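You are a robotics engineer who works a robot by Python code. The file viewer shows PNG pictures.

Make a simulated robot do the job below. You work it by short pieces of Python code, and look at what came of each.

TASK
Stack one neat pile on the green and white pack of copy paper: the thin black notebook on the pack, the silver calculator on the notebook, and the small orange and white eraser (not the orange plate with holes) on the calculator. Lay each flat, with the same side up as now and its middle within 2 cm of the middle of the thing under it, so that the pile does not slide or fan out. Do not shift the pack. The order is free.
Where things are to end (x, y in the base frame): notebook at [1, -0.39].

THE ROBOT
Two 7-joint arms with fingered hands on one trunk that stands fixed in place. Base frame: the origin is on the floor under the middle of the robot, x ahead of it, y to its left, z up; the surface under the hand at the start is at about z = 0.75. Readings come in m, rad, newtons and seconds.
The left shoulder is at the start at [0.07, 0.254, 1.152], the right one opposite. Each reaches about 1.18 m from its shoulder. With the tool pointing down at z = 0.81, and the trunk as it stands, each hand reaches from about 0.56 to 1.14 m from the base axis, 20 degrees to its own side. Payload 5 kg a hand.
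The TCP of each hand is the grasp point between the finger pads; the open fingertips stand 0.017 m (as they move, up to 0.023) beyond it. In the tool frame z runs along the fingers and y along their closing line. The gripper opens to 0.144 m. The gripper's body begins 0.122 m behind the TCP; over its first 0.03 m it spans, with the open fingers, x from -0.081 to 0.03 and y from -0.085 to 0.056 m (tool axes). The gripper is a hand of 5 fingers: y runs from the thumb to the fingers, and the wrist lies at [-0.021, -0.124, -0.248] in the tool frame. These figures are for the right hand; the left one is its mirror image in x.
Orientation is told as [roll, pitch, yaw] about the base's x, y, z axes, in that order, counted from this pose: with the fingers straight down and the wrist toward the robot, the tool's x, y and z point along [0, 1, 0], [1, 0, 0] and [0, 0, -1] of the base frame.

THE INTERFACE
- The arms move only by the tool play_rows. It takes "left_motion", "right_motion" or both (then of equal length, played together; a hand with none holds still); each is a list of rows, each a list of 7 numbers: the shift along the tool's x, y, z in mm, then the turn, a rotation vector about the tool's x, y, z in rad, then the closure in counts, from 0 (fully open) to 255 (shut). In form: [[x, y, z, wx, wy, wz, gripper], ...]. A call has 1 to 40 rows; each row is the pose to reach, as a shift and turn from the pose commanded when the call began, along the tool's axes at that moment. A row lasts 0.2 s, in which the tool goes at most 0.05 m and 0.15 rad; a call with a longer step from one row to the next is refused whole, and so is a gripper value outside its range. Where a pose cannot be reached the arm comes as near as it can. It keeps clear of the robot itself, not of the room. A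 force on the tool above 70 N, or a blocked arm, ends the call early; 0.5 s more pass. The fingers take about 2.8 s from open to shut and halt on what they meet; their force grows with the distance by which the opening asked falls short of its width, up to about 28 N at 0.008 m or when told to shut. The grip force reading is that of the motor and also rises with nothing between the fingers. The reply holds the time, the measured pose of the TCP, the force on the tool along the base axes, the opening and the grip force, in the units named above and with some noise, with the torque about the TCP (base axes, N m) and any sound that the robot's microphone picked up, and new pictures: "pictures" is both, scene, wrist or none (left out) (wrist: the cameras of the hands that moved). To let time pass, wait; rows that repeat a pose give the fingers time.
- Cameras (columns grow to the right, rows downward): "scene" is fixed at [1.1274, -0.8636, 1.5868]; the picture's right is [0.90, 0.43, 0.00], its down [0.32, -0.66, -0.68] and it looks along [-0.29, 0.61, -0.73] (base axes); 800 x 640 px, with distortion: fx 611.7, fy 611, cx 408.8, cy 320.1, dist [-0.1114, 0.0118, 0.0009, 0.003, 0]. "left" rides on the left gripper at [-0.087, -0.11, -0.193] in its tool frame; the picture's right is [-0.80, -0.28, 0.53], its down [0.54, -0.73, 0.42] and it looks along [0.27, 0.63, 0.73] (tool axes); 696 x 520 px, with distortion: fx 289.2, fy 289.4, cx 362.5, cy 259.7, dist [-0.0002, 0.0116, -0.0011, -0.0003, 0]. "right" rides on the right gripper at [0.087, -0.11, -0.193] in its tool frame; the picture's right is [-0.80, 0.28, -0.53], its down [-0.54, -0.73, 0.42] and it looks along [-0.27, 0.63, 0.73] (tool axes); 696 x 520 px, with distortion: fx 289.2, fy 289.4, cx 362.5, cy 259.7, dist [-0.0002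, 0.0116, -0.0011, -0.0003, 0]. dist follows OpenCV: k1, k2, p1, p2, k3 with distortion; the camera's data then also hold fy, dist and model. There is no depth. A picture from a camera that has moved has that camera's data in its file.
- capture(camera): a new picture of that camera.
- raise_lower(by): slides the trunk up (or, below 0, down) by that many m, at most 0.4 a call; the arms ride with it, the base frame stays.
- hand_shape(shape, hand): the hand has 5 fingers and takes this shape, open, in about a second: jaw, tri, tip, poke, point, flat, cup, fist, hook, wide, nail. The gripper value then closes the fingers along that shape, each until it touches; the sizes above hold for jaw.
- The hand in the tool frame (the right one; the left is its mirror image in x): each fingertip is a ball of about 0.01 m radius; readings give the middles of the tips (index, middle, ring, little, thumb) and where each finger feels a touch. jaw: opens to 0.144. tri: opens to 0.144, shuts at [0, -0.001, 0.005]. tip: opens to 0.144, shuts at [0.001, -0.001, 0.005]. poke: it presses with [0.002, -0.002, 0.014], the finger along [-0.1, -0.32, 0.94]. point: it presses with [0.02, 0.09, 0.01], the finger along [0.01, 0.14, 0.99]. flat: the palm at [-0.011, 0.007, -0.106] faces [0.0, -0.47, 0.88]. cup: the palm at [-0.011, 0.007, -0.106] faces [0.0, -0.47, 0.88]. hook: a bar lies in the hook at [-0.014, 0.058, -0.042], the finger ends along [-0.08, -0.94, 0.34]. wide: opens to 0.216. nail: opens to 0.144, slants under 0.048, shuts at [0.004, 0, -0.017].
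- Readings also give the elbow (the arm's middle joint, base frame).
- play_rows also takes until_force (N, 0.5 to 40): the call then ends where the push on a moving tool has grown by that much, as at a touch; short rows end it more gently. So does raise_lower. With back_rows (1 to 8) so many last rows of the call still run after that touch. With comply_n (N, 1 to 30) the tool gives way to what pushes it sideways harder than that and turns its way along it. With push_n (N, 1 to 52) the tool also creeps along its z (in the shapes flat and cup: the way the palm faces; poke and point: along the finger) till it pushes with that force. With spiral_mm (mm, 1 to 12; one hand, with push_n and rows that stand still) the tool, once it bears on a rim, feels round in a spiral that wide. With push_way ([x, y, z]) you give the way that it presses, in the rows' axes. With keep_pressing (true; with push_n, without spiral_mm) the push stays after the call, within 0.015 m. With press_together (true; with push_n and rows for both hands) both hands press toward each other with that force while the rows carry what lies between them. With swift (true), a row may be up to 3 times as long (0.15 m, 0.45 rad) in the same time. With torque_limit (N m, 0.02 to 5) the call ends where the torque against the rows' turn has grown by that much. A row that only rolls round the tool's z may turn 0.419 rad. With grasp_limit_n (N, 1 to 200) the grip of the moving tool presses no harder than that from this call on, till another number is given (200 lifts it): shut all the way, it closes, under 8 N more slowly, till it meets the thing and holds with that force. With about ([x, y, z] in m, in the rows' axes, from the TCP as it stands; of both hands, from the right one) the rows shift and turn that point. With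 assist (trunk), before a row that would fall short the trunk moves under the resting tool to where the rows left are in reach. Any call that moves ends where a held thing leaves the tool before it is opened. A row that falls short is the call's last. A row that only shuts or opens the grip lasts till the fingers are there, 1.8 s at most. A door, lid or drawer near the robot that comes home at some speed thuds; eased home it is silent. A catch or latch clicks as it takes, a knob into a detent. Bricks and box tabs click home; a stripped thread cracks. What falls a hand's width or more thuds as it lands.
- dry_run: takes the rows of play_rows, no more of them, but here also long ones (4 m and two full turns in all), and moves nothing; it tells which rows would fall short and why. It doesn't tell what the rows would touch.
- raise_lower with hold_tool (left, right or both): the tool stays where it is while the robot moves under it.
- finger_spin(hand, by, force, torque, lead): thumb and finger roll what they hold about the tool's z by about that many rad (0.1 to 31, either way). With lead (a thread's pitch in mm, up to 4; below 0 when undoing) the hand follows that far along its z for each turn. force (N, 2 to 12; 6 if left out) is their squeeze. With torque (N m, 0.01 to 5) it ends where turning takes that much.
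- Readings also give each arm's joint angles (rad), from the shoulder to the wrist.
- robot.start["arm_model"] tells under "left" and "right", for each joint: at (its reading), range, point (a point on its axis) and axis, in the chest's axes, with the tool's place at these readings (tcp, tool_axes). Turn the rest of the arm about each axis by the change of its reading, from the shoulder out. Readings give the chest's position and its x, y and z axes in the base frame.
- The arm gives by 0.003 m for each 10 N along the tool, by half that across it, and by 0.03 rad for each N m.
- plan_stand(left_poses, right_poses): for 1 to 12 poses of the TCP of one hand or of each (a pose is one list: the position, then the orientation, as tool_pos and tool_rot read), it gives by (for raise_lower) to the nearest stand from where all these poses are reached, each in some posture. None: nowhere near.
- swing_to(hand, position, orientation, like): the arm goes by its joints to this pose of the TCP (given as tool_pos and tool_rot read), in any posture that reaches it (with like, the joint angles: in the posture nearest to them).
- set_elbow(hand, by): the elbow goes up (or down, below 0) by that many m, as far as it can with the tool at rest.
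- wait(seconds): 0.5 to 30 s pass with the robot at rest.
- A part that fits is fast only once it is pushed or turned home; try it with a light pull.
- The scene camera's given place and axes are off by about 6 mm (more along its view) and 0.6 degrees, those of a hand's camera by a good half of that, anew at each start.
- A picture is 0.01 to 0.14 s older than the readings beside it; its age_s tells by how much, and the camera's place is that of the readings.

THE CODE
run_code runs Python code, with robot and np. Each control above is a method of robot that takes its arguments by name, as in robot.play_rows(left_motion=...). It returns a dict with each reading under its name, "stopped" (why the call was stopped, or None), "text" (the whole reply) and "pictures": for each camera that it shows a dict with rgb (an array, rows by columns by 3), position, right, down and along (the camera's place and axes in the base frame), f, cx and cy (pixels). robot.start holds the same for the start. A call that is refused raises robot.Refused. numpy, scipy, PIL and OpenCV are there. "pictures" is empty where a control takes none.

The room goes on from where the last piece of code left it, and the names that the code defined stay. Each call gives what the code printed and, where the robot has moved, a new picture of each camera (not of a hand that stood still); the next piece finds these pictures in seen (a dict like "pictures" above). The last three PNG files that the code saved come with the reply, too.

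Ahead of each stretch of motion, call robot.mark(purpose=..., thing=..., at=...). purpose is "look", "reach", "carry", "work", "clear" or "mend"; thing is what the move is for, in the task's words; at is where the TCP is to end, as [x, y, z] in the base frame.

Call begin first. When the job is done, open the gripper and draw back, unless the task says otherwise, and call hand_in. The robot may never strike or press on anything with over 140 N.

Request:
begin()

```text
The code runs in /workdir/runs/start0.
time: 0.0
left_tool_pos: [0.7151, 0.1027, 0.9897]
left_tool_rot: [0.003, 0.002, 0.0]
left_contact_force: [0.4, -0.2, 0.8]
left_ft_torque: [-0.03, -0.01, 0.01]
left_opening: 0.1438
left_gripper_force: 0.1
left_shape: jaw
left_fingertips: [[-0.009, 0.0809, 0.0054], [0.0161, 0.082, 0.0054], [0.0385, 0.0835, -0.0003], [0.0612, 0.0796, -0.0273], [-0.0002, -0.083, 0.0032]]
left_joint angles: [1.019, 0.394, -0.658, 2.016, 0.593, -2.016, 0.846]
left_elbow: [0.4616, 0.4144, 0.9439]
right_tool_pos: [0.54, -0.5422, 0.9479]
right_tool_rot: [0.0, 0.0, 0.0]
right_contact_force: [-0.2, 0.3, 0.4]
right_ft_torque: [0.0, -0.03, -0.03]
right_opening: 0.1436
right_gripper_force: 0.1
right_shape: jaw
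right_fingertips: [[0.0094, 0.0806, 0.0047], [-0.0156, 0.082, 0.0052], [-0.0389, 0.083, 0.0], [-0.0609, 0.0799, -0.0266], [0.0005, -0.0835, 0.0025]]
right_joint angles: [-0.269, 1.178, 0.656, 2.229, 1.201, -1.487, 0.391]
right_elbow: [0.0552, -0.6971, 0.9934]
trunk travel left (down, up): [-0.25, 0.69]
chest position: [0.0052, -0.0034, 1.1525]
chest axes: [[1.0, -0.0004, -0.0045], [0.0004, 1.0, 0.0019], [0.0045, -0.0019, 1.0]]
at 0 s; pictures: scene, right, left
```

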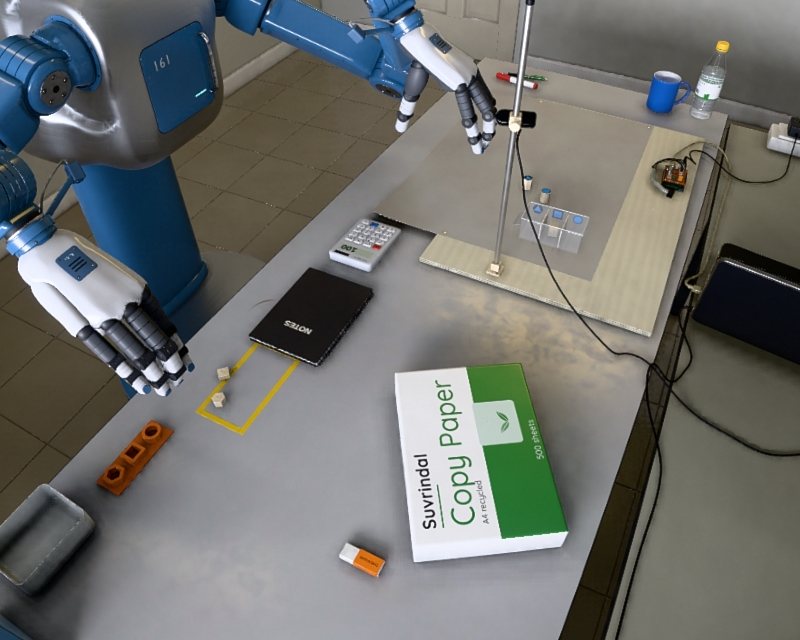

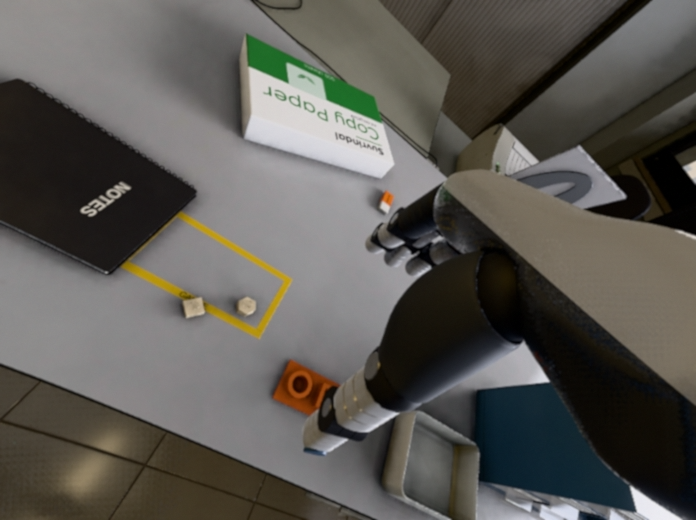

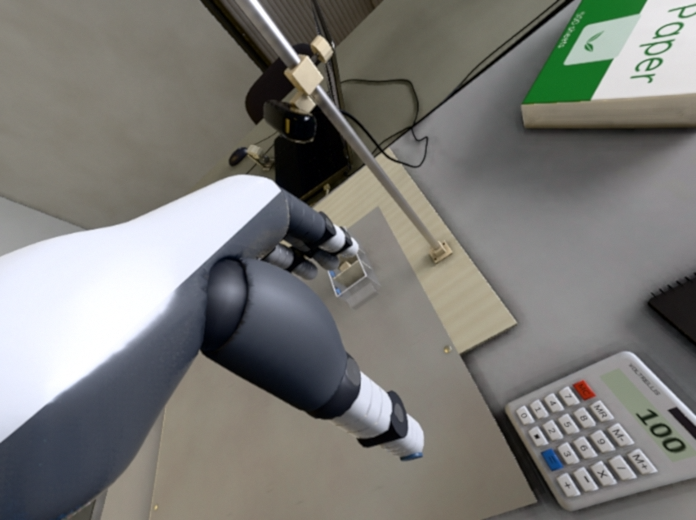

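```python
from PIL import Image
import cv2
S=robot.start
print(S.keys())
for k,p in S['pictures'].items():
    print(k,{a:b for a,b in p.items() if a!='rgb'})
print(S['arm_model'])
def crop(img,box,sc,name):
    im=Image.fromarray(img).crop(box); im=im.resize((im.width*sc,im.height*sc),Image.BICUBIC); im.save(name)
P0=S['pictures']
crop(P0['scene']['rgb'],(220,190,440,390),5,'a.png')
crop(P0['scene']['rgb'],(320,340,600,600),4,'b.png')
crop(P0['right']['rgb'],(0,20,420,340),3,'c.png')
```

```text
dict_keys(['stopped', 'text', 'time', 'left_tool_pos', 'left_tool_rot', 'left_contact_force', 'left_ft_torque', 'left_opening', 'left_gripper_force', 'left_shape', 'left_fingertips', 'left_joint angles', 'left_elbow', 'right_tool_pos', 'right_tool_rot', 'right_contact_force', 'right_ft_torque', 'right_opening', 'right_gripper_force', 'right_shape', 'right_fingertips', 'right_joint angles', 'right_elbow', 'trunk travel left (down, up)', 'chest position', 'chest axes', 'pictures', 'arm_model'])
scene {'position': array([ 1.1274, -0.8636,  1.5868]), 'right': array([0.9012, 0.4333, 0.    ]), 'down': array([ 0.3177, -0.6609, -0.6799]), 'along': array([-0.2946,  0.6128, -0.7333]), 'f': 611.7, 'cx': 408.8, 'cy': 320.1, 'fy': 611.0, 'dist': array([-0.1114,  0.0118,  0.0009,  0.003 ,  0.    ]), 'model': 'radial', 'age_s': 0.026}
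right {'position': array([ 0.4302, -0.4546,  1.1406]), 'right': array([ 0.2839, -0.7963,  0.5342]), 'down': array([-0.7267, -0.5421, -0.4219]), 'along': array([ 0.6255, -0.2684, -0.7326]), 'f': 289.2, 'cx': 362.5, 'cy': 259.7, 'fy': 289.4, 'dist': array([-0.0002,  0.0116, -0.0011, -0.0003,  0.    ]), 'model': 'radial', 'age_s': 0.048}
left {'position': array([0.6072, 0.0126, 1.1842]), 'right': array([-0.2844, -0.7947, -0.5363]), 'down': array([-0.7264,  0.5437, -0.4203]), 'along': array([ 0.6256,  0.27  , -0.7319]), 'f': 289.2, 'cx': 362.5, 'cy': 259.7, 'fy': 289.4, 'dist': array([-0.0002,  0.0116, -0.0011, -0.0003,  0.    ]), 'model': 'radial', 'age_s': 0.022}
{'left': {'at': [1.01857, 0.3941, -0.65886, 2.01655, 0.59341, -2.0162, 0.84683], 'range': [[-1.15192, 2.96706], [-0.40143, 2.56563], [-2.56563, 2.56563], [0.03491, 2.51327], [-2.86234, 2.86234], [-2.00713, 2.00713], [-3.00197, 3.00197]], 'point': [[0.0649, 0.1739, 0.0004], [0.0649, 0.256, 0.0002], [0.1755, 0.3097, -0.0674], [0.4553, 0.4153, -0.2057], [0.519, 0.3257, -0.1148], [0.5815, 0.1277, 0.0929], [0.6149, 0.1276, 0.0493]], 'axis': [[0.0, -1.0, 0.0019], [0.5208, 0.0016, 0.8537], [-0.7883, -0.383, 0.4816], [-0.0597, -0.7314, -0.6793], [-0.2127, 0.6742, -0.7072], [-0.5949, -0.6636, -0.4536], [-0.6079, 0.0022, 0.794]], 'slides': [False, False, False, False, False, False, False], 'tcp': [0.7077, 0.1057, -0.1543], 'tool_axes': [[0.0001, 1.0, -0.0027], [1.0, -0.0001, 0.0076], [0.0076, -0.0027, -1.0]]}, 'right': {'at': [-0.26878, 1.17827, 0.65659, 2.22931, 1.20131, -1.48667, 0.39113], 'range': [[-1.15192, 2.96706], [-0.40143, 2.56563], [-2.56563, 2.56563], [0.03491, 2.51327], [-2.86234, 2.86234], [-2.00713, 2.00713], [-3.00197, 3.00197]], 'point': [[0.0649, -0.1695, 0.0011], [0.0649, -0.2515, 0.0012], [0.0508, -0.3813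, -0.0504], [0.0502, -0.6924, -0.1588], [0.1752, -0.6704, -0.0938], [0.405, -0.5583, 0.0508], [0.4384, -0.5584, 0.0071]], 'axis': [[0.0, -1.0, 0.0019], [-0.9653, 0.0005, 0.2613], [-0.0999, -0.9247, -0.3674], [-0.398, -0.3013, 0.8665], [0.7824, 0.3817, 0.4921], [0.3029, -0.9236, 0.2348], [0.6079, -0.0025, -0.794]], 'slides': [False, False, False, False, False, False, False], 'tcp': [0.5312, -0.5378, -0.1965], 'tool_axes': [[-0.0001, 1.0, -0.0033], [1.0, 0.0002, 0.0077], [0.0077, -0.0033, -1.0]]}}
at 0 s; pictures: a.png, b.png, c.png
```

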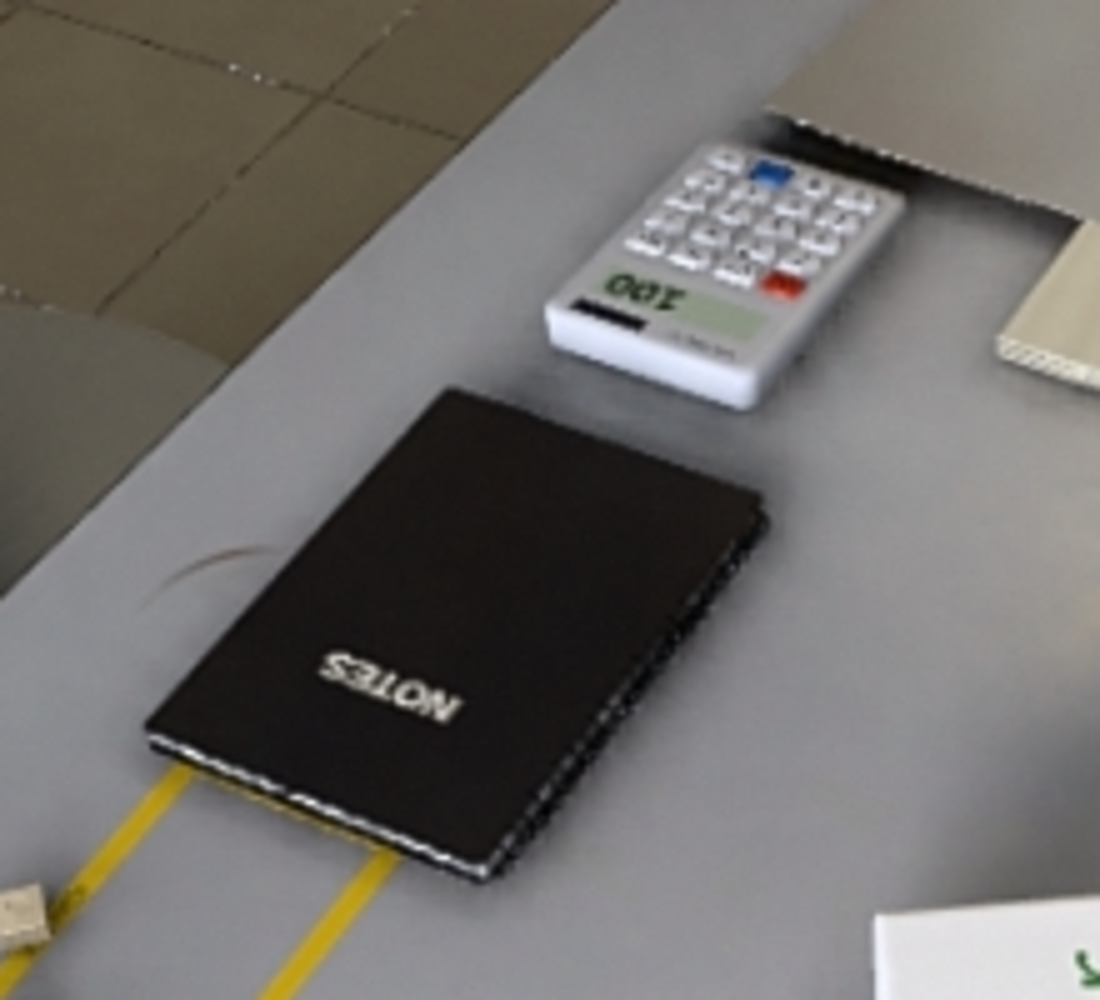

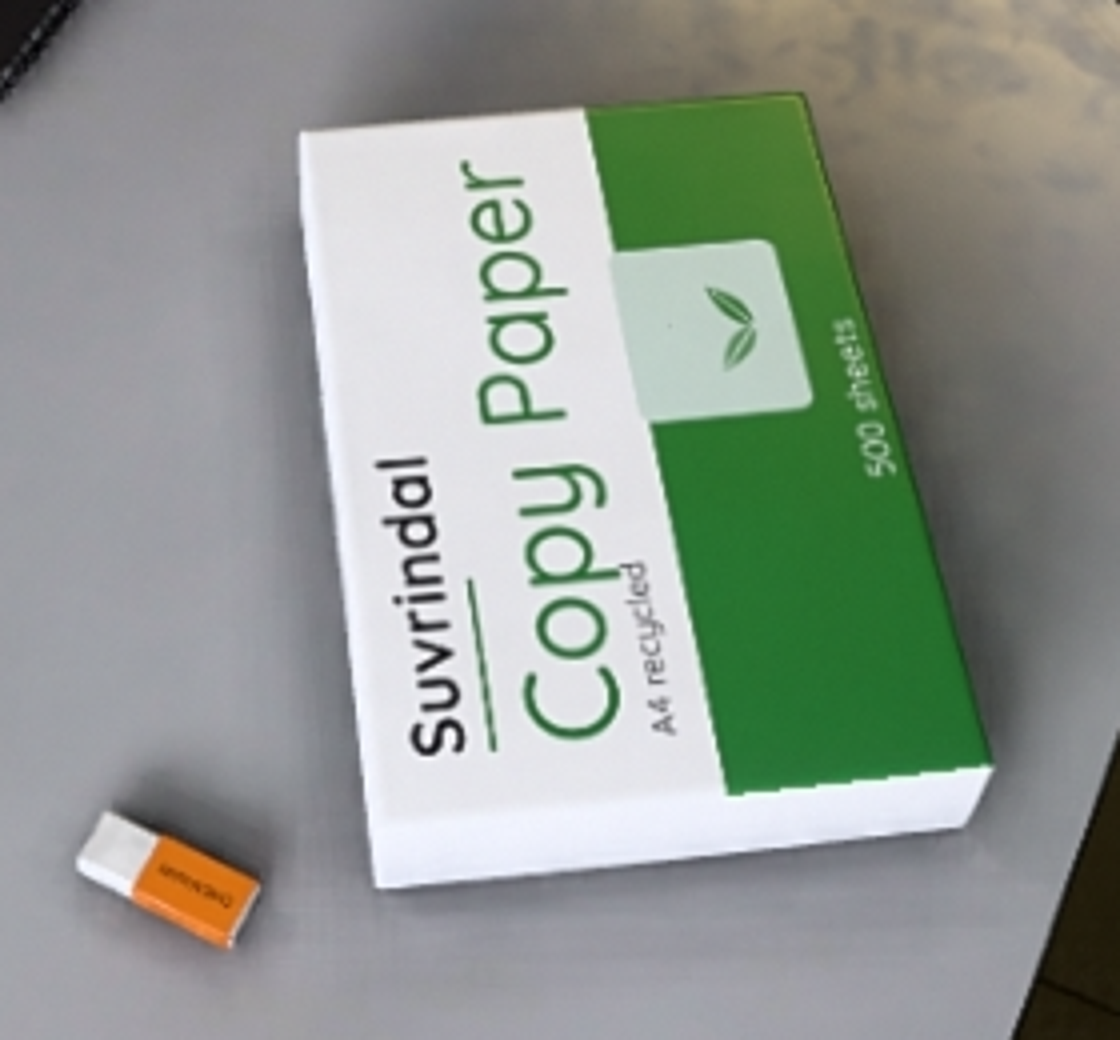

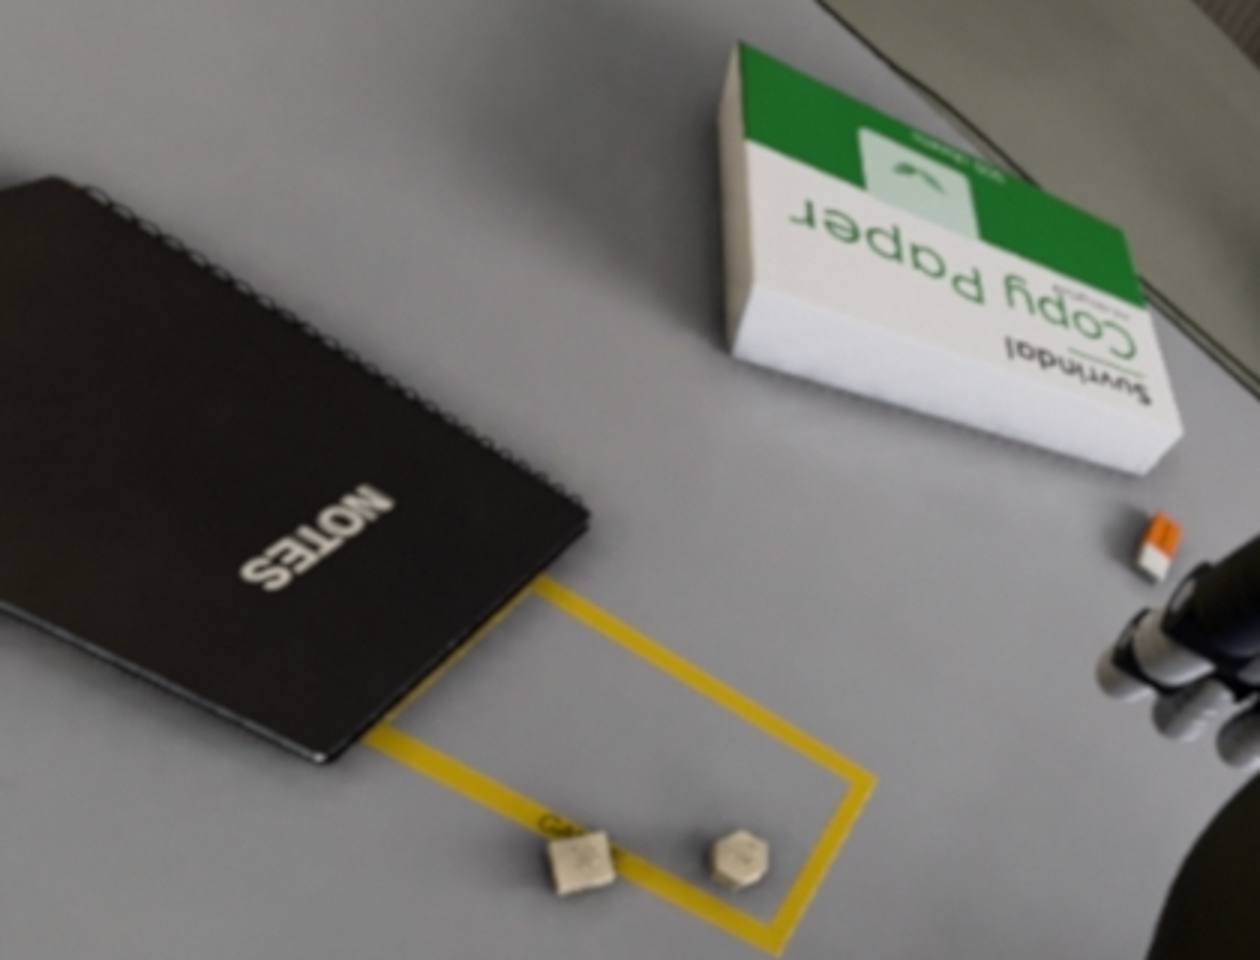

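```python
def Kd(p):
    return np.array([[p['f'],0,p['cx']],[0,p.get('fy',p['f']),p['cy']],[0,0,1.]]),np.array(p.get('dist',np.zeros(5)),float)
def Rc(p): return np.array([p['right'],p['down'],p['along']]).T
def ray(p,uv):
    K,d=Kd(p)
    n=cv2.undistortPointsIter(np.array([[uv]],float),K,d,None,None,(3,100,1e-9))[0,0]
    v=Rc(p)@np.array([n[0],n[1],1.]); return np.array(p['position']),v/np.linalg.norm(v)
def onz(p,uv,z):
    o,v=ray(p,uv); return o+v*(z-o[2])/v[2]
def proj(p,X):
    K,d=Kd(p); X=np.atleast_2d(np.array(X,float))
    Xc=(X-p['position'])@Rc(p)
    return cv2.projectPoints(Xc,np.zeros(3),np.zeros(3),K,d)[0][:,0]
def tri(obs):
    A=np.zeros((3,3));b=np.zeros(3)
    rs=[ray(p,uv) for p,uv in obs]
    for o,v in rs:
        M=np.eye(3)-np.outer(v,v);A+=M;b+=M@o
    X=np.linalg.solve(A,b)
    return X,[round(float(np.linalg.norm(np.cross(X-o,v))),4) for o,v in rs]
np.set_printoptions(precision=4,suppress=True)
sc,rc,lc=P0['scene'],P0['right'],P0['left']
fa=lambda x,y:(220+(x+.5)/5-.5,190+(y+.5)/5-.5)
fb=lambda x,y:(320+(x+.5)/4-.5,340+(y+.5)/4-.5)
fc=lambda x,y:((x+.5)/3-.5,20+(y+.5)/3-.5)
print('nb near-right',tri([(sc,fa(147,728)),(rc,fc(322,755))]))
print('nb far-right',tri([(sc,fa(487,868)),(rc,fc(588,515))]))
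print('nb far-left',tri([(sc,fa(762,493)),(rc,fc(55,177))]))
print('tape',tri([(sc,(241.5,434)),(rc,fc(877,777))]))
print('tape',tri([(sc,(196,412)),(rc,fc(778,955))]))
print('pack',tri([(sc,fb(806,92)),(rc,fc(740,42))]))
print('pack',tri([(sc,fb(301,131)),(rc,fc(752,285))]))
print('pack',tri([(sc,fb(993,766)),(rc,fc(1123,228))]))
print('pack bot',tri([(sc,fb(376,888)),(rc,fc(1143,474))]))
for n,uv in dict(nbNR=fa(147,728),nbFR=fa(487,868),nbFL=fa(762,493),nbNL=fa(447,388)).items(): print(n,onz(sc,uv,0.76))
for n,uv in dict(a=fa(545,305),b=fa(752,378),c=fa(908,195),d=fa(712,140)).items(): print(n,onz(sc,uv,0.77))
crop(lc['rgb'],(480,270,696,520),5,'a.png')
crop(rc['rgb'],(0,60,220,300),5,'b.png')
```

```text
nb near-right (array([ 0.5415, -0.3242,  0.7487]), [0.0008, 0.0008])
nb far-right (array([ 0.6911, -0.3256,  0.7512]), [0.0023, 0.0023])
nb far-left (array([ 0.6892, -0.1154,  0.7533]), [0.0046, 0.0046])
tape (array([ 0.6549, -0.5041,  0.7463]), [0.001, 0.001])
tape (array([ 0.5563, -0.5036,  0.7422]), [0.0011, 0.0011])
pack (array([ 1.0194, -0.2025,  0.7975]), [0.0059, 0.0059])
pack (array([ 0.8401, -0.3135,  0.7978]), [0.0045, 0.0045])
pack (array([ 1.1738, -0.4562,  0.8011]), [0.0069, 0.0069])
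pack bot (array([ 0.996 , -0.5687,  0.7522]), [0.0044, 0.0044])
nbNR [ 0.5493 -0.3324  0.76  ]
nbFR [ 0.6958 -0.3338  0.76  ]
nbFL [ 0.6943 -0.1275  0.76  ]
nbNL [ 0.5508 -0.1286  0.76  ]
a [ 0.5672 -0.0772  0.77  ]
b [ 0.665 -0.08   0.77 ]
c [0.6698 0.0509 0.77  ]
d [0.5762 0.0485 0.77  ]
at 0 s; pictures: a.png, b.png
```

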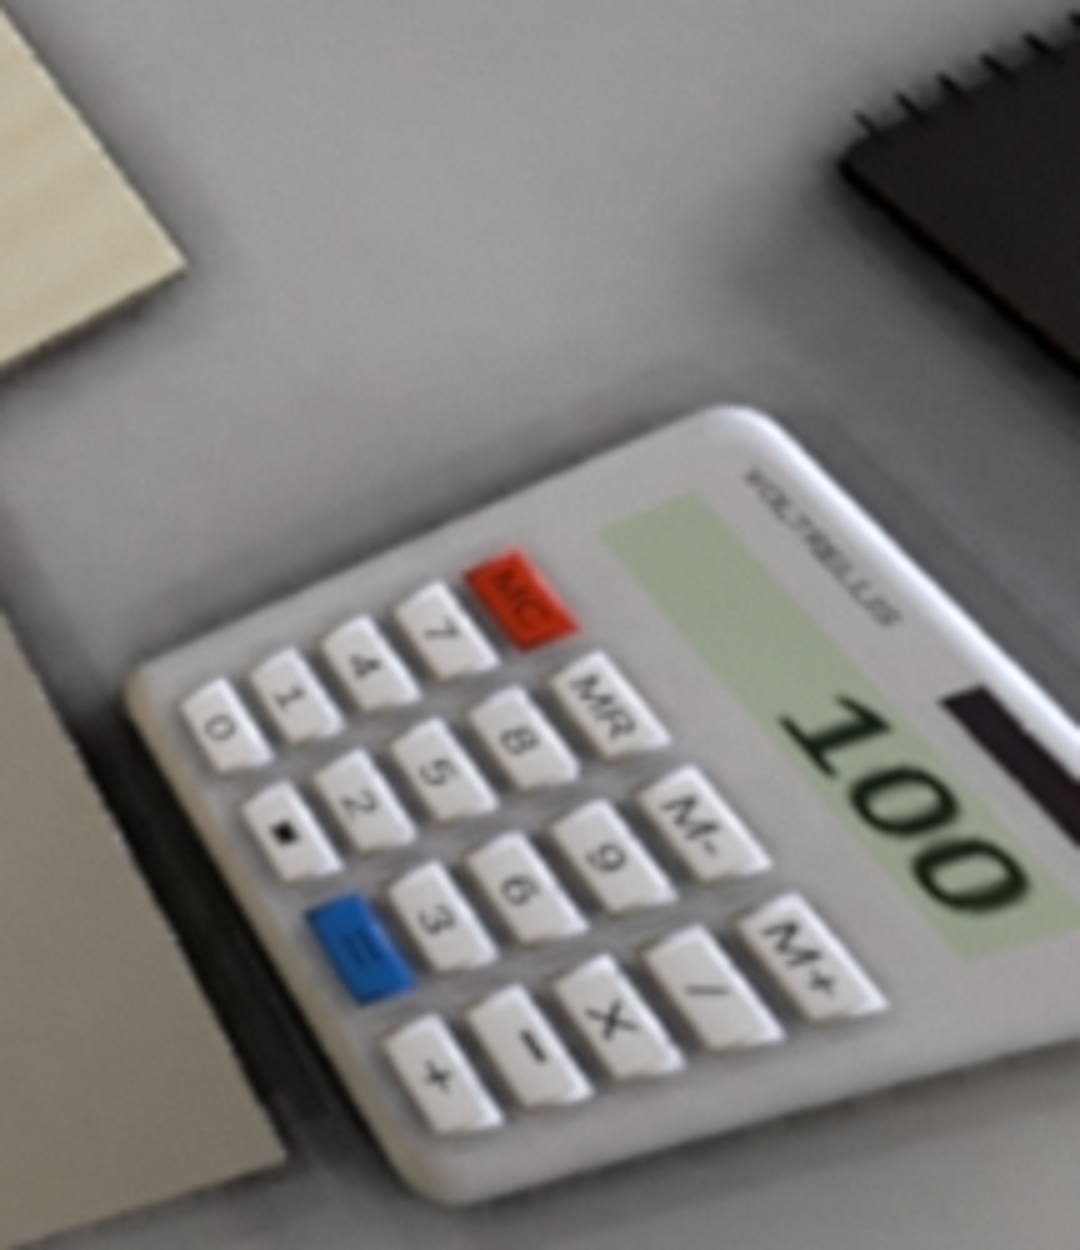

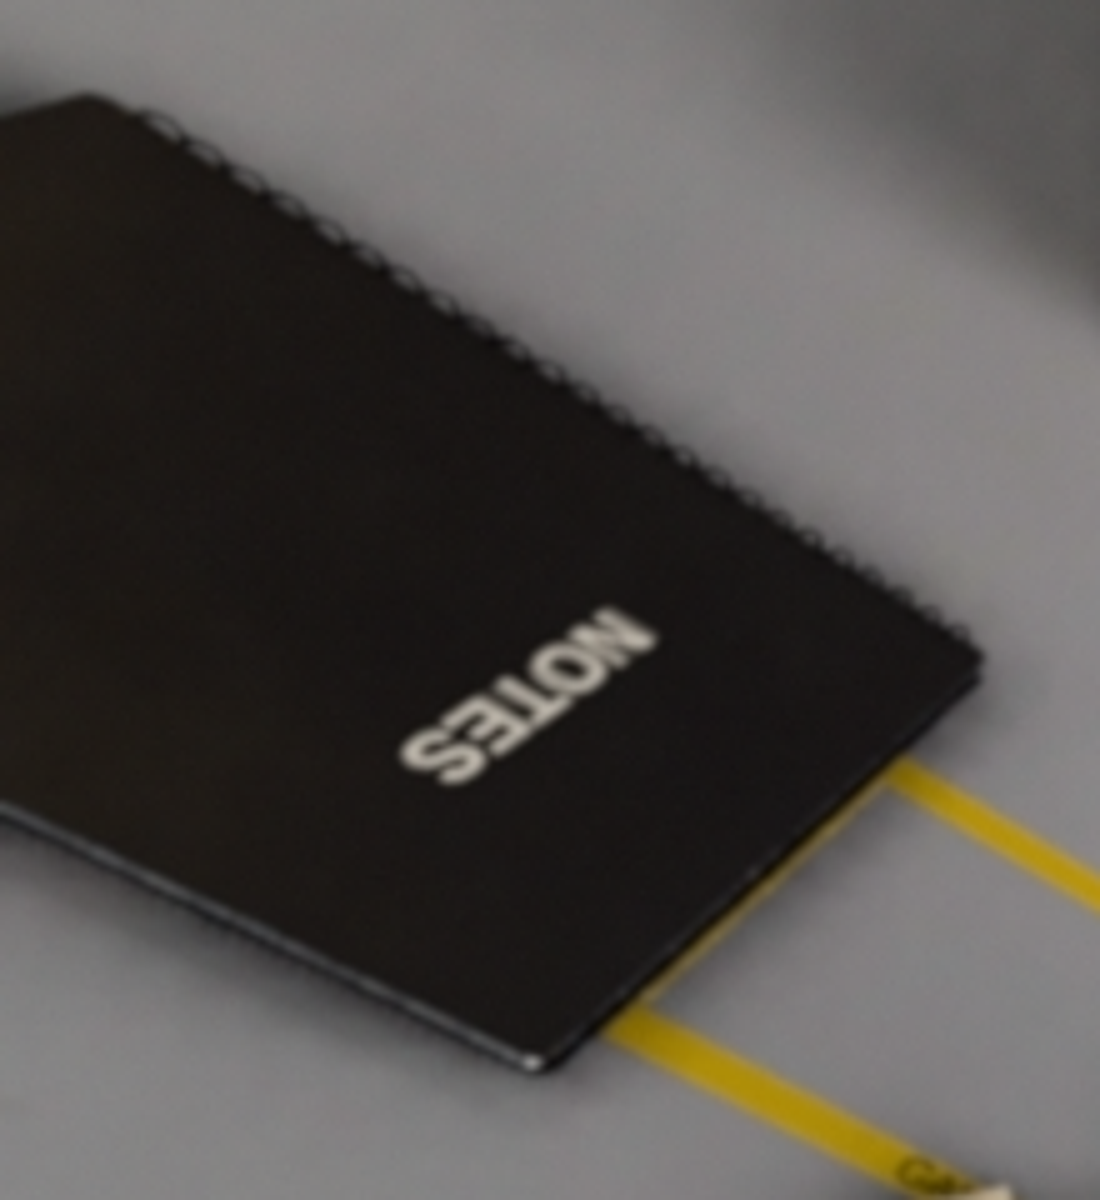

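```python
def avg(cam,n=6):
    ims=[]
    for i in range(n):
        r=robot.capture(camera=cam)
        p=r['pictures'][cam]; ims.append(p['rgb'].astype(float))
    p=dict(p); p['rgb']=np.mean(ims,0).round().astype(np.uint8); return p
sc=avg('scene'); rc=avg('right'); lc=avg('left')
from PIL import ImageDraw
def zoom(img,box,s,name,gam=1.0,pts=None,grid=10):
    a=(255*(img/255.)**gam).astype(np.uint8)
    im=Image.fromarray(a).crop(box); im=im.resize((im.width*s,im.height*s),Image.BICUBIC)
    d=ImageDraw.Draw(im)
    if grid:
        for x in range((box[0]//grid+1)*grid,box[2],grid):
            X=(x-box[0]+.5)*s-.5; d.line([(X,0),(X,8)],fill=(255,0,0)); d.text((X+2,8),str(x),fill=(255,0,0))
        for y in range((box[1]//grid+1)*grid,box[3],grid):
            Y=(y-box[1]+.5)*s-.5; d.line([(0,Y),(8,Y)],fill=(255,0,0)); d.text((10,Y-5),str(y),fill=(255,0,0))
    if pts is not None:
        for u,v in pts:
            X=(u-box[0]+.5)*s-.5;Y=(v-box[1]+.5)*s-.5
            d.line([(X-6,Y),(X+6,Y)],fill=(0,255,255));d.line([(X,Y-6),(X,Y+6)],fill=(0,255,255))
    im.save(name)
zoom(sc['rgb'],(240,260,380,380),8,'a.png',0.55)
zoom(sc['rgb'],(320,205,420,285),10,'b.png',1.0)
zoom(sc['rgb'],(330,530,400,590),14,'c.png',1.0)
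```

```text
at 0 s; pictures: a.png, b.png, c.png
```

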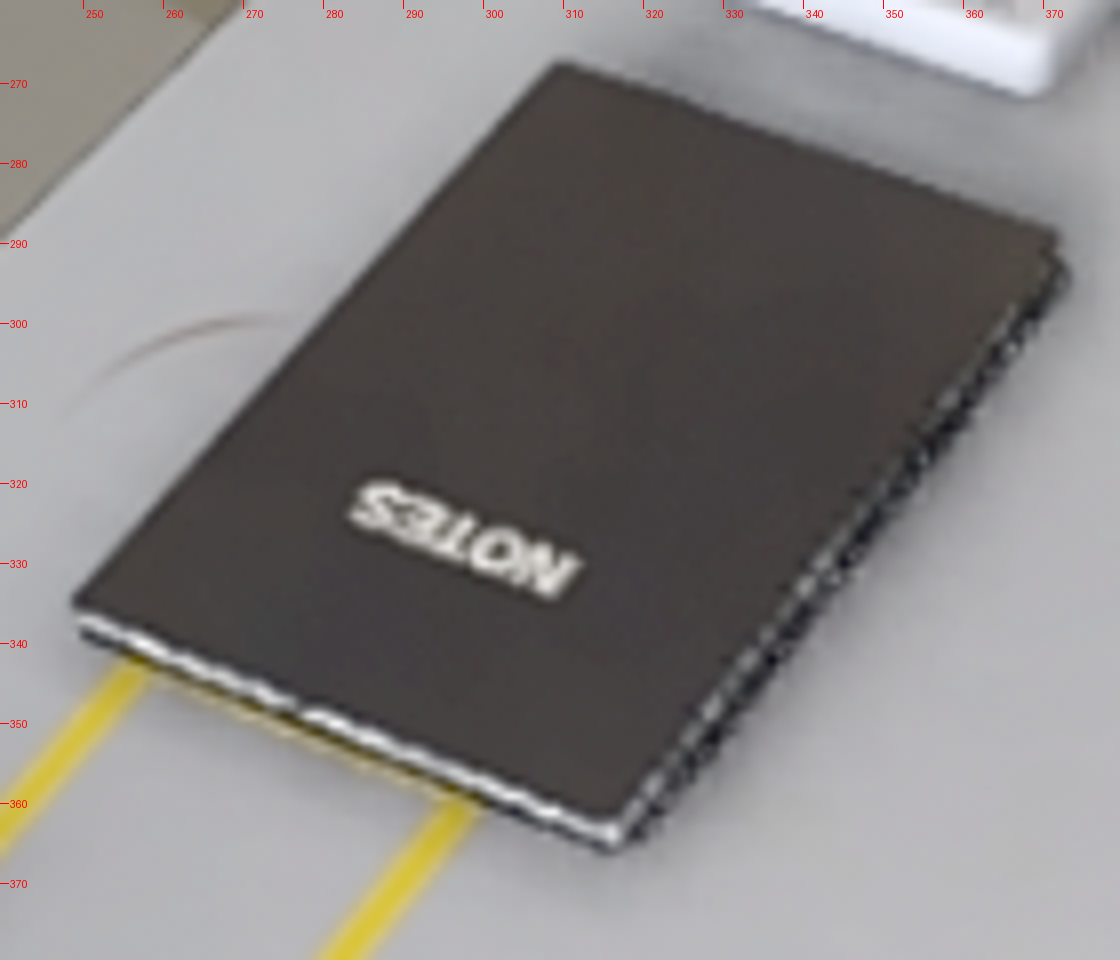

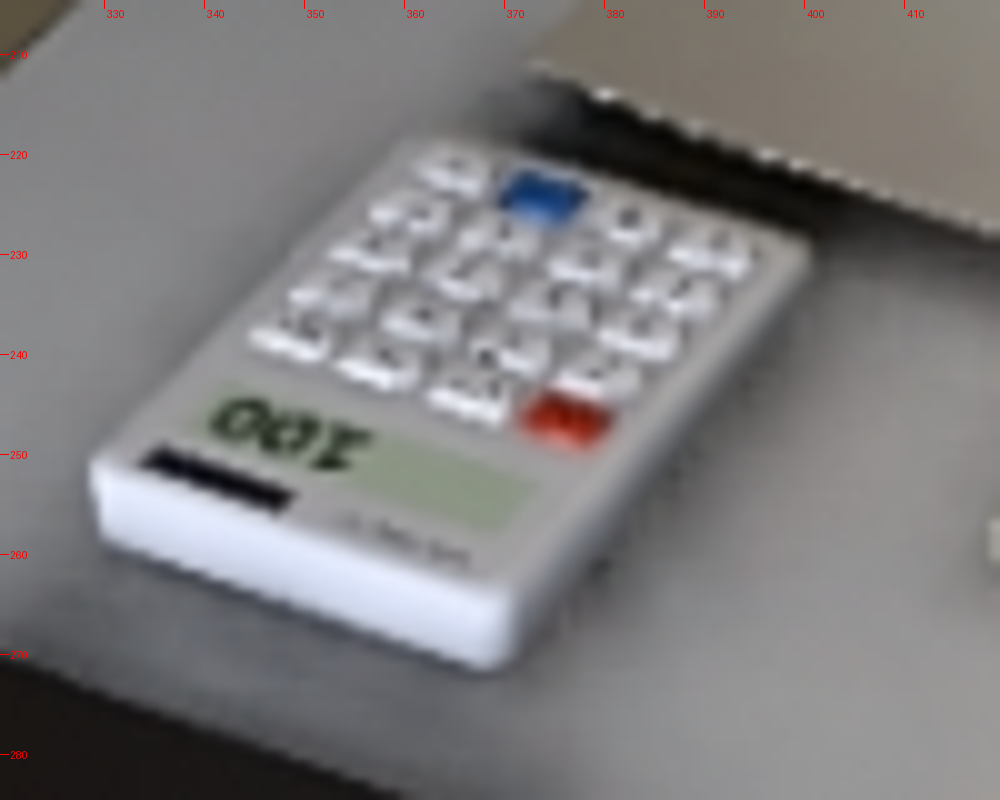

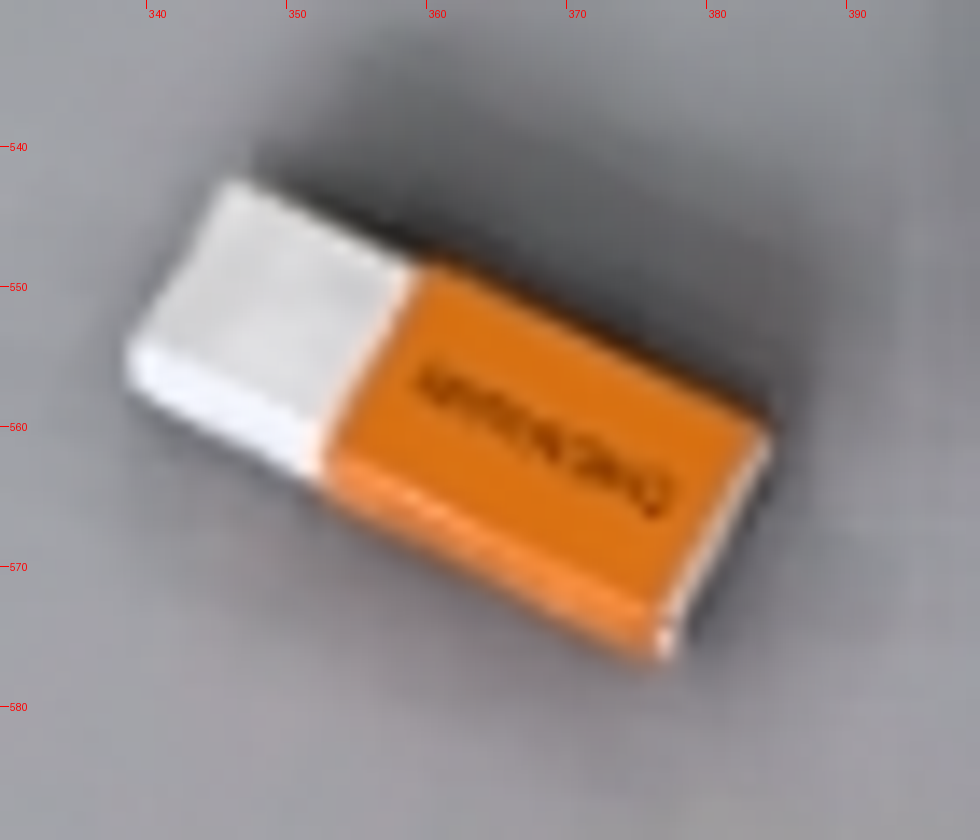

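```python
from scipy.optimize import least_squares
from scipy.spatial.transform import Rotation as Rot
zoom(lc['rgb'],(490,0,696,150),6,'a.png',1.0)
zoom(rc['rgb'],(225,20,415,225),6,'b.png',1.0)
zoom(sc['rgb'],(180,330,320,445),8,'c.png',1.0)
```

```text
at 0 s; pictures: a.png, b.png, c.png
```

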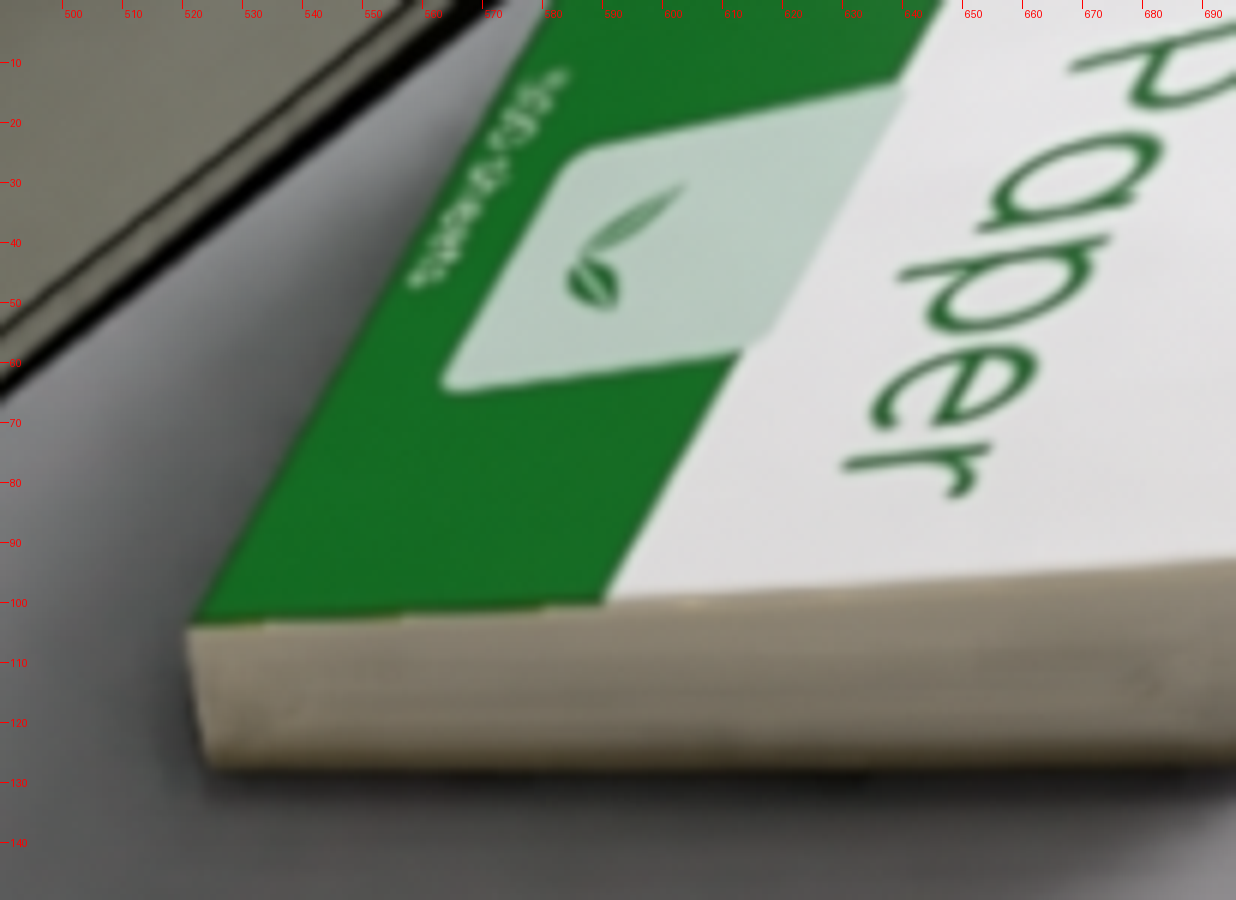

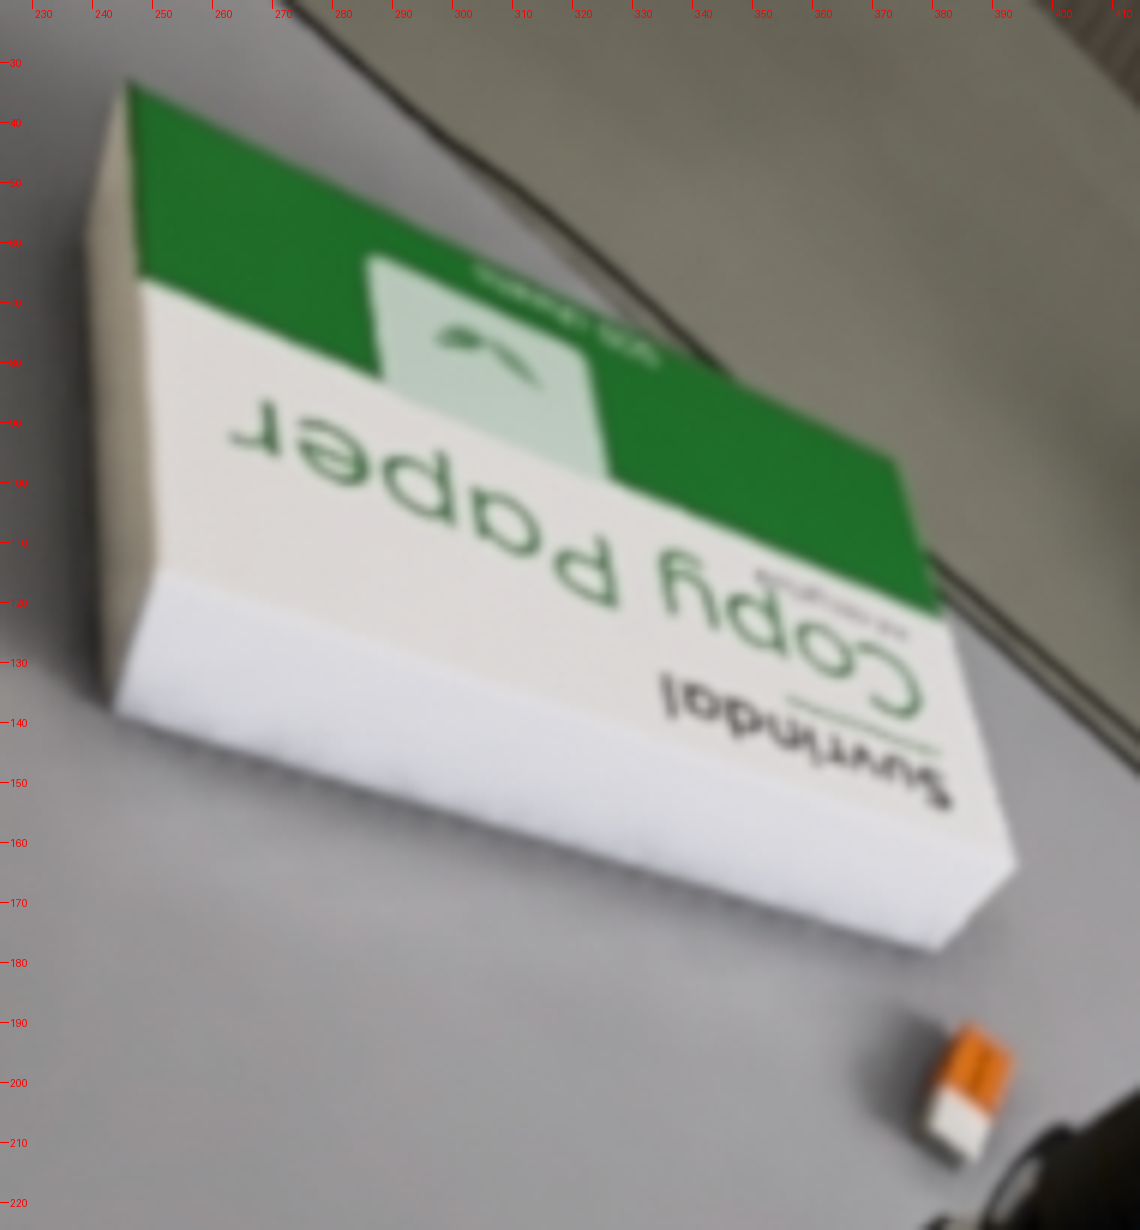

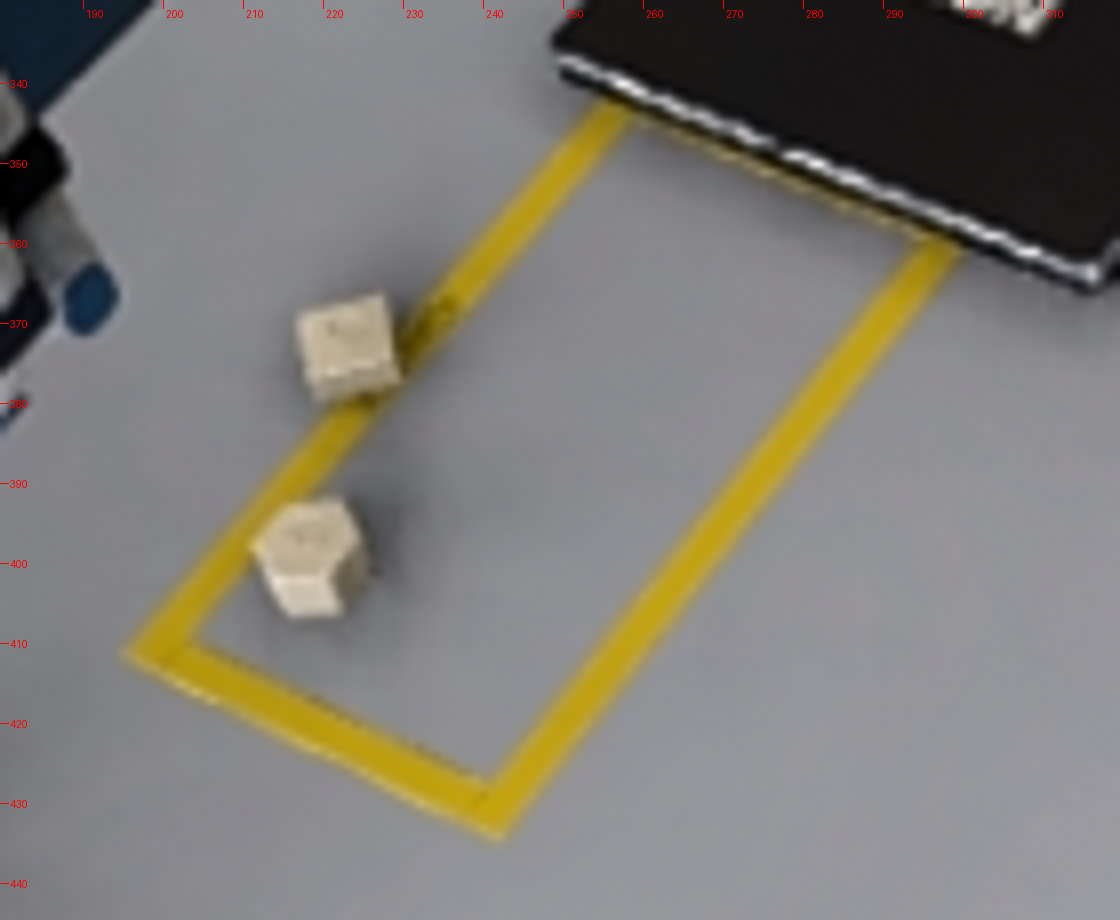

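```python
def Z(box,s): return lambda x,y:(box[0]+(x+.5)/s-.5,box[1]+(y+.5)/s-.5)
sN=Z((240,260),8); sC=Z((320,205),10); sE=Z((330,530),14); sT=Z((180,330),8)
lP=Z((490,0),6); rP=Z((225,20),6); lC=Z((480,270),5); rN=Z((0,60),5)
views={'s':(sc,'scene'),'r0':(rc,'right'),'l0':(lc,'left')}
# name: (z-class, {view:uv})
OBS={
'tape1':('t',{'s':sT(502,843),'r0':fc(878,777)}),
'tape2':('t',{'s':sT(120,653),'r0':fc(778,957)}),
'pA':('p',{'s':fb(806,92),'r0':rP(127,78),'l0':lP(187,626)}),
'pG1':('p',{'s':fb(584,108),'r0':rP(141,277),'l0':lP(604,601)}),
'pB':('p',{'s':fb(300,131),'r0':rP(160,568)}),
'pD':('p',{'s':fb(993,766),'r0':rP(895,460)}),
'pG2':('p',{'s':fb(728,796),'r0':rP(946,620)}),
'pL1':('p',{'s':fb(614,252),'r0':rP(383,380),'l0':lP(742,351)}),
'pL2':('p',{'s':fb(651,423),'r0':rP(610,479),'l0':lP(899,80)}),
'pCb':('t',{'s':fb(376,889),'r0':rP(938,953)}),
'pAb':('t',{'r0':rP(87,228),'l0':lP(206,768)}),
'nNR':('n',{'s':sN(68,603),'r0':rN(537,1058)}),
'nFR':('n',{'s':sN(612,822),'r0':rN(985,655)}),
'nFL':('n',{'s':sN(1062,233),'r0':rN(90,90),'l0':lC(838,158)}),
'nNL':('n',{'s':sN(557,58)}),
'red':(None,{'s':sC(567,415),'l0':lC(520,597)}),
'blue':(None,{'s':sC(543,193),'l0':lC(358,945)}),
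'disp1':(None,{'s':sC(500,533),'l0':lC(692,488)}),
'disp2':(None,{'s':sC(540,482),'l0':lC(598,533)}),
'disp3':(None,{'s':sC(225,380),'l0':lC(968,962)}),
'sheet':(None,{'s':sC(525,68),'l0':lC(287,1160)}),
'board':(None,{'s':fa(997,338),'l0':lC(187,263)}),
'e1':(None,{'s':sE(420,262),'r0':rP(946,1085)}),
'e2':(None,{'s':sE(325,455),'r0':rP(993,1115)}),
}
def adjcam(p,kind,d):
    # d: rotation and shift in the camera's own axes
    R=Rc(p); q=dict(p); R2=R@Rot.from_rotvec(d[:3]).as_matrix()
    q['position']=np.array(p['position'])+R@d[3:]; q['right'],q['down'],q['along']=R2.T; return q
kinds=['scene','right','left']
def BA(OBS,views,zt=(0.75,0.004),extra=None,verbose=True):
    names=list(OBS); cls=sorted({c for c,_ in OBS.values() if c})
    X0=[]
    for n in names:
        c,o=OBS[n]
        X0.append(tri([(views[v][0],uv) for v,uv in o.items()])[0] if len(o)>1 else onz(views[list(o)[0]][0],list(o.values())[0],0.76))
    x0=np.r_[np.zeros(18),[np.mean([X[2] for X,n in zip(X0,names) if OBS[n][0]==c]) for c in cls],np.ravel(X0)]
    def unpack(x):
        return {k:x[6*i:6*i+6] for i,k in enumerate(kinds)},dict(zip(cls,x[18:18+len(cls)])),dict(zip(names,x[18+len(cls):].reshape(-1,3)))
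    def res(x,show=False):
        D,zc,X=unpack(x); r=[]
        for k in kinds:
            s=1 if k=='scene' else .55
            r+=list(D[k][:3]/(0.007*s))+list(D[k][3:]/(np.array([.004,.004,.007])*s))
        C={v:adjcam(p,k,D[k]) for v,(p,k) in views.items()}
        for n in names:
            c,o=OBS[n]
            if c: r.append((X[n][2]-zc[c])/0.0004)
            for v,uv in o.items():
                e=proj(C[v],X[n])[0]-uv; r+=list(e/0.6)
                if show and np.abs(e).max()>1: print(' res',n,v,e)
        r.append((zc['t']-zt[0])/zt[1])
        if extra: r+=extra(D,zc,X,C)
        return np.array(r)
    s=least_squares(res,x0,loss='soft_l1',f_scale=2,x_scale=0.005); res(s.x,True)
    D,zc,X=unpack(s.x)
    if verbose:
        print(D,zc,s.cost)
        for n in names: print(n,X[n])
    return D,zc,X
D,zc,X=BA(OBS,views)
scA=adjcam(sc,'scene',D['scene'])
print('nb bottom corner',onz(scA,sN(78,640),zc['t']),onz(scA,sN(612,856),zc['t']))
print('table near edge',onz(scA,fa(0,600),zc['t']),onz(scA,fa(620,0),zc['t']))
```

```text
{'scene': array([ 0.0056, -0.0093, -0.0118,  0.0034, -0.0042, -0.0041]), 'right': array([-0.0029,  0.0013, -0.0005,  0.    ,  0.001 ,  0.002 ]), 'left': array([0.001 , 0.002 , 0.0068, 0.0008, 0.0005, 0.0015])} {'n': np.float64(0.7639540338495043), 'p': np.float64(0.804431890339697), 't': np.float64(0.7529026109747808)} 12.171434627524011
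tape1 [ 0.6513 -0.5052  0.7528]
tape2 [ 0.551  -0.5055  0.7529]
pA [ 1.011  -0.2032  0.8043]
pG1 [ 0.9323 -0.253   0.8045]
pB [ 0.8333 -0.3158  0.8046]
pD [ 1.1682 -0.4544  0.8043]
pG2 [ 1.0912 -0.5034  0.8044]
pL1 [ 0.9712 -0.3137  0.8045]
pL2 [ 1.0133 -0.3803  0.8045]
pCb [ 0.9912 -0.567   0.753 ]
pAb [ 1.0115 -0.2019  0.753 ]
nNR [ 0.5371 -0.3313  0.7639]
nFR [ 0.6842 -0.3305  0.764 ]
nFL [ 0.6834 -0.1226  0.764 ]
nNL [ 0.5365 -0.1239  0.764 ]
red [ 0.6329 -0.015   0.7728]
blue [0.5901 0.0521 0.7695]
disp1 [ 0.6387 -0.0545  0.7733]
disp2 [ 0.6379 -0.0352  0.7719]
disp3 [ 0.5625 -0.0357  0.7717]
sheet [0.5643 0.0862 0.7716]
board [ 0.725  -0.0008  0.7669]
e1 [ 0.9171 -0.5871  0.764 ]
e2 [ 0.9187 -0.6084  0.7644]
nb bottom corner [ 0.5384 -0.3326  0.7529] [ 0.6835 -0.3307  0.7529]
table near edge [ 0.439  -0.2961  0.7529] [0.4508 0.1543 0.7529]
at 0 s; pictures: none, as the robot has not moved
```

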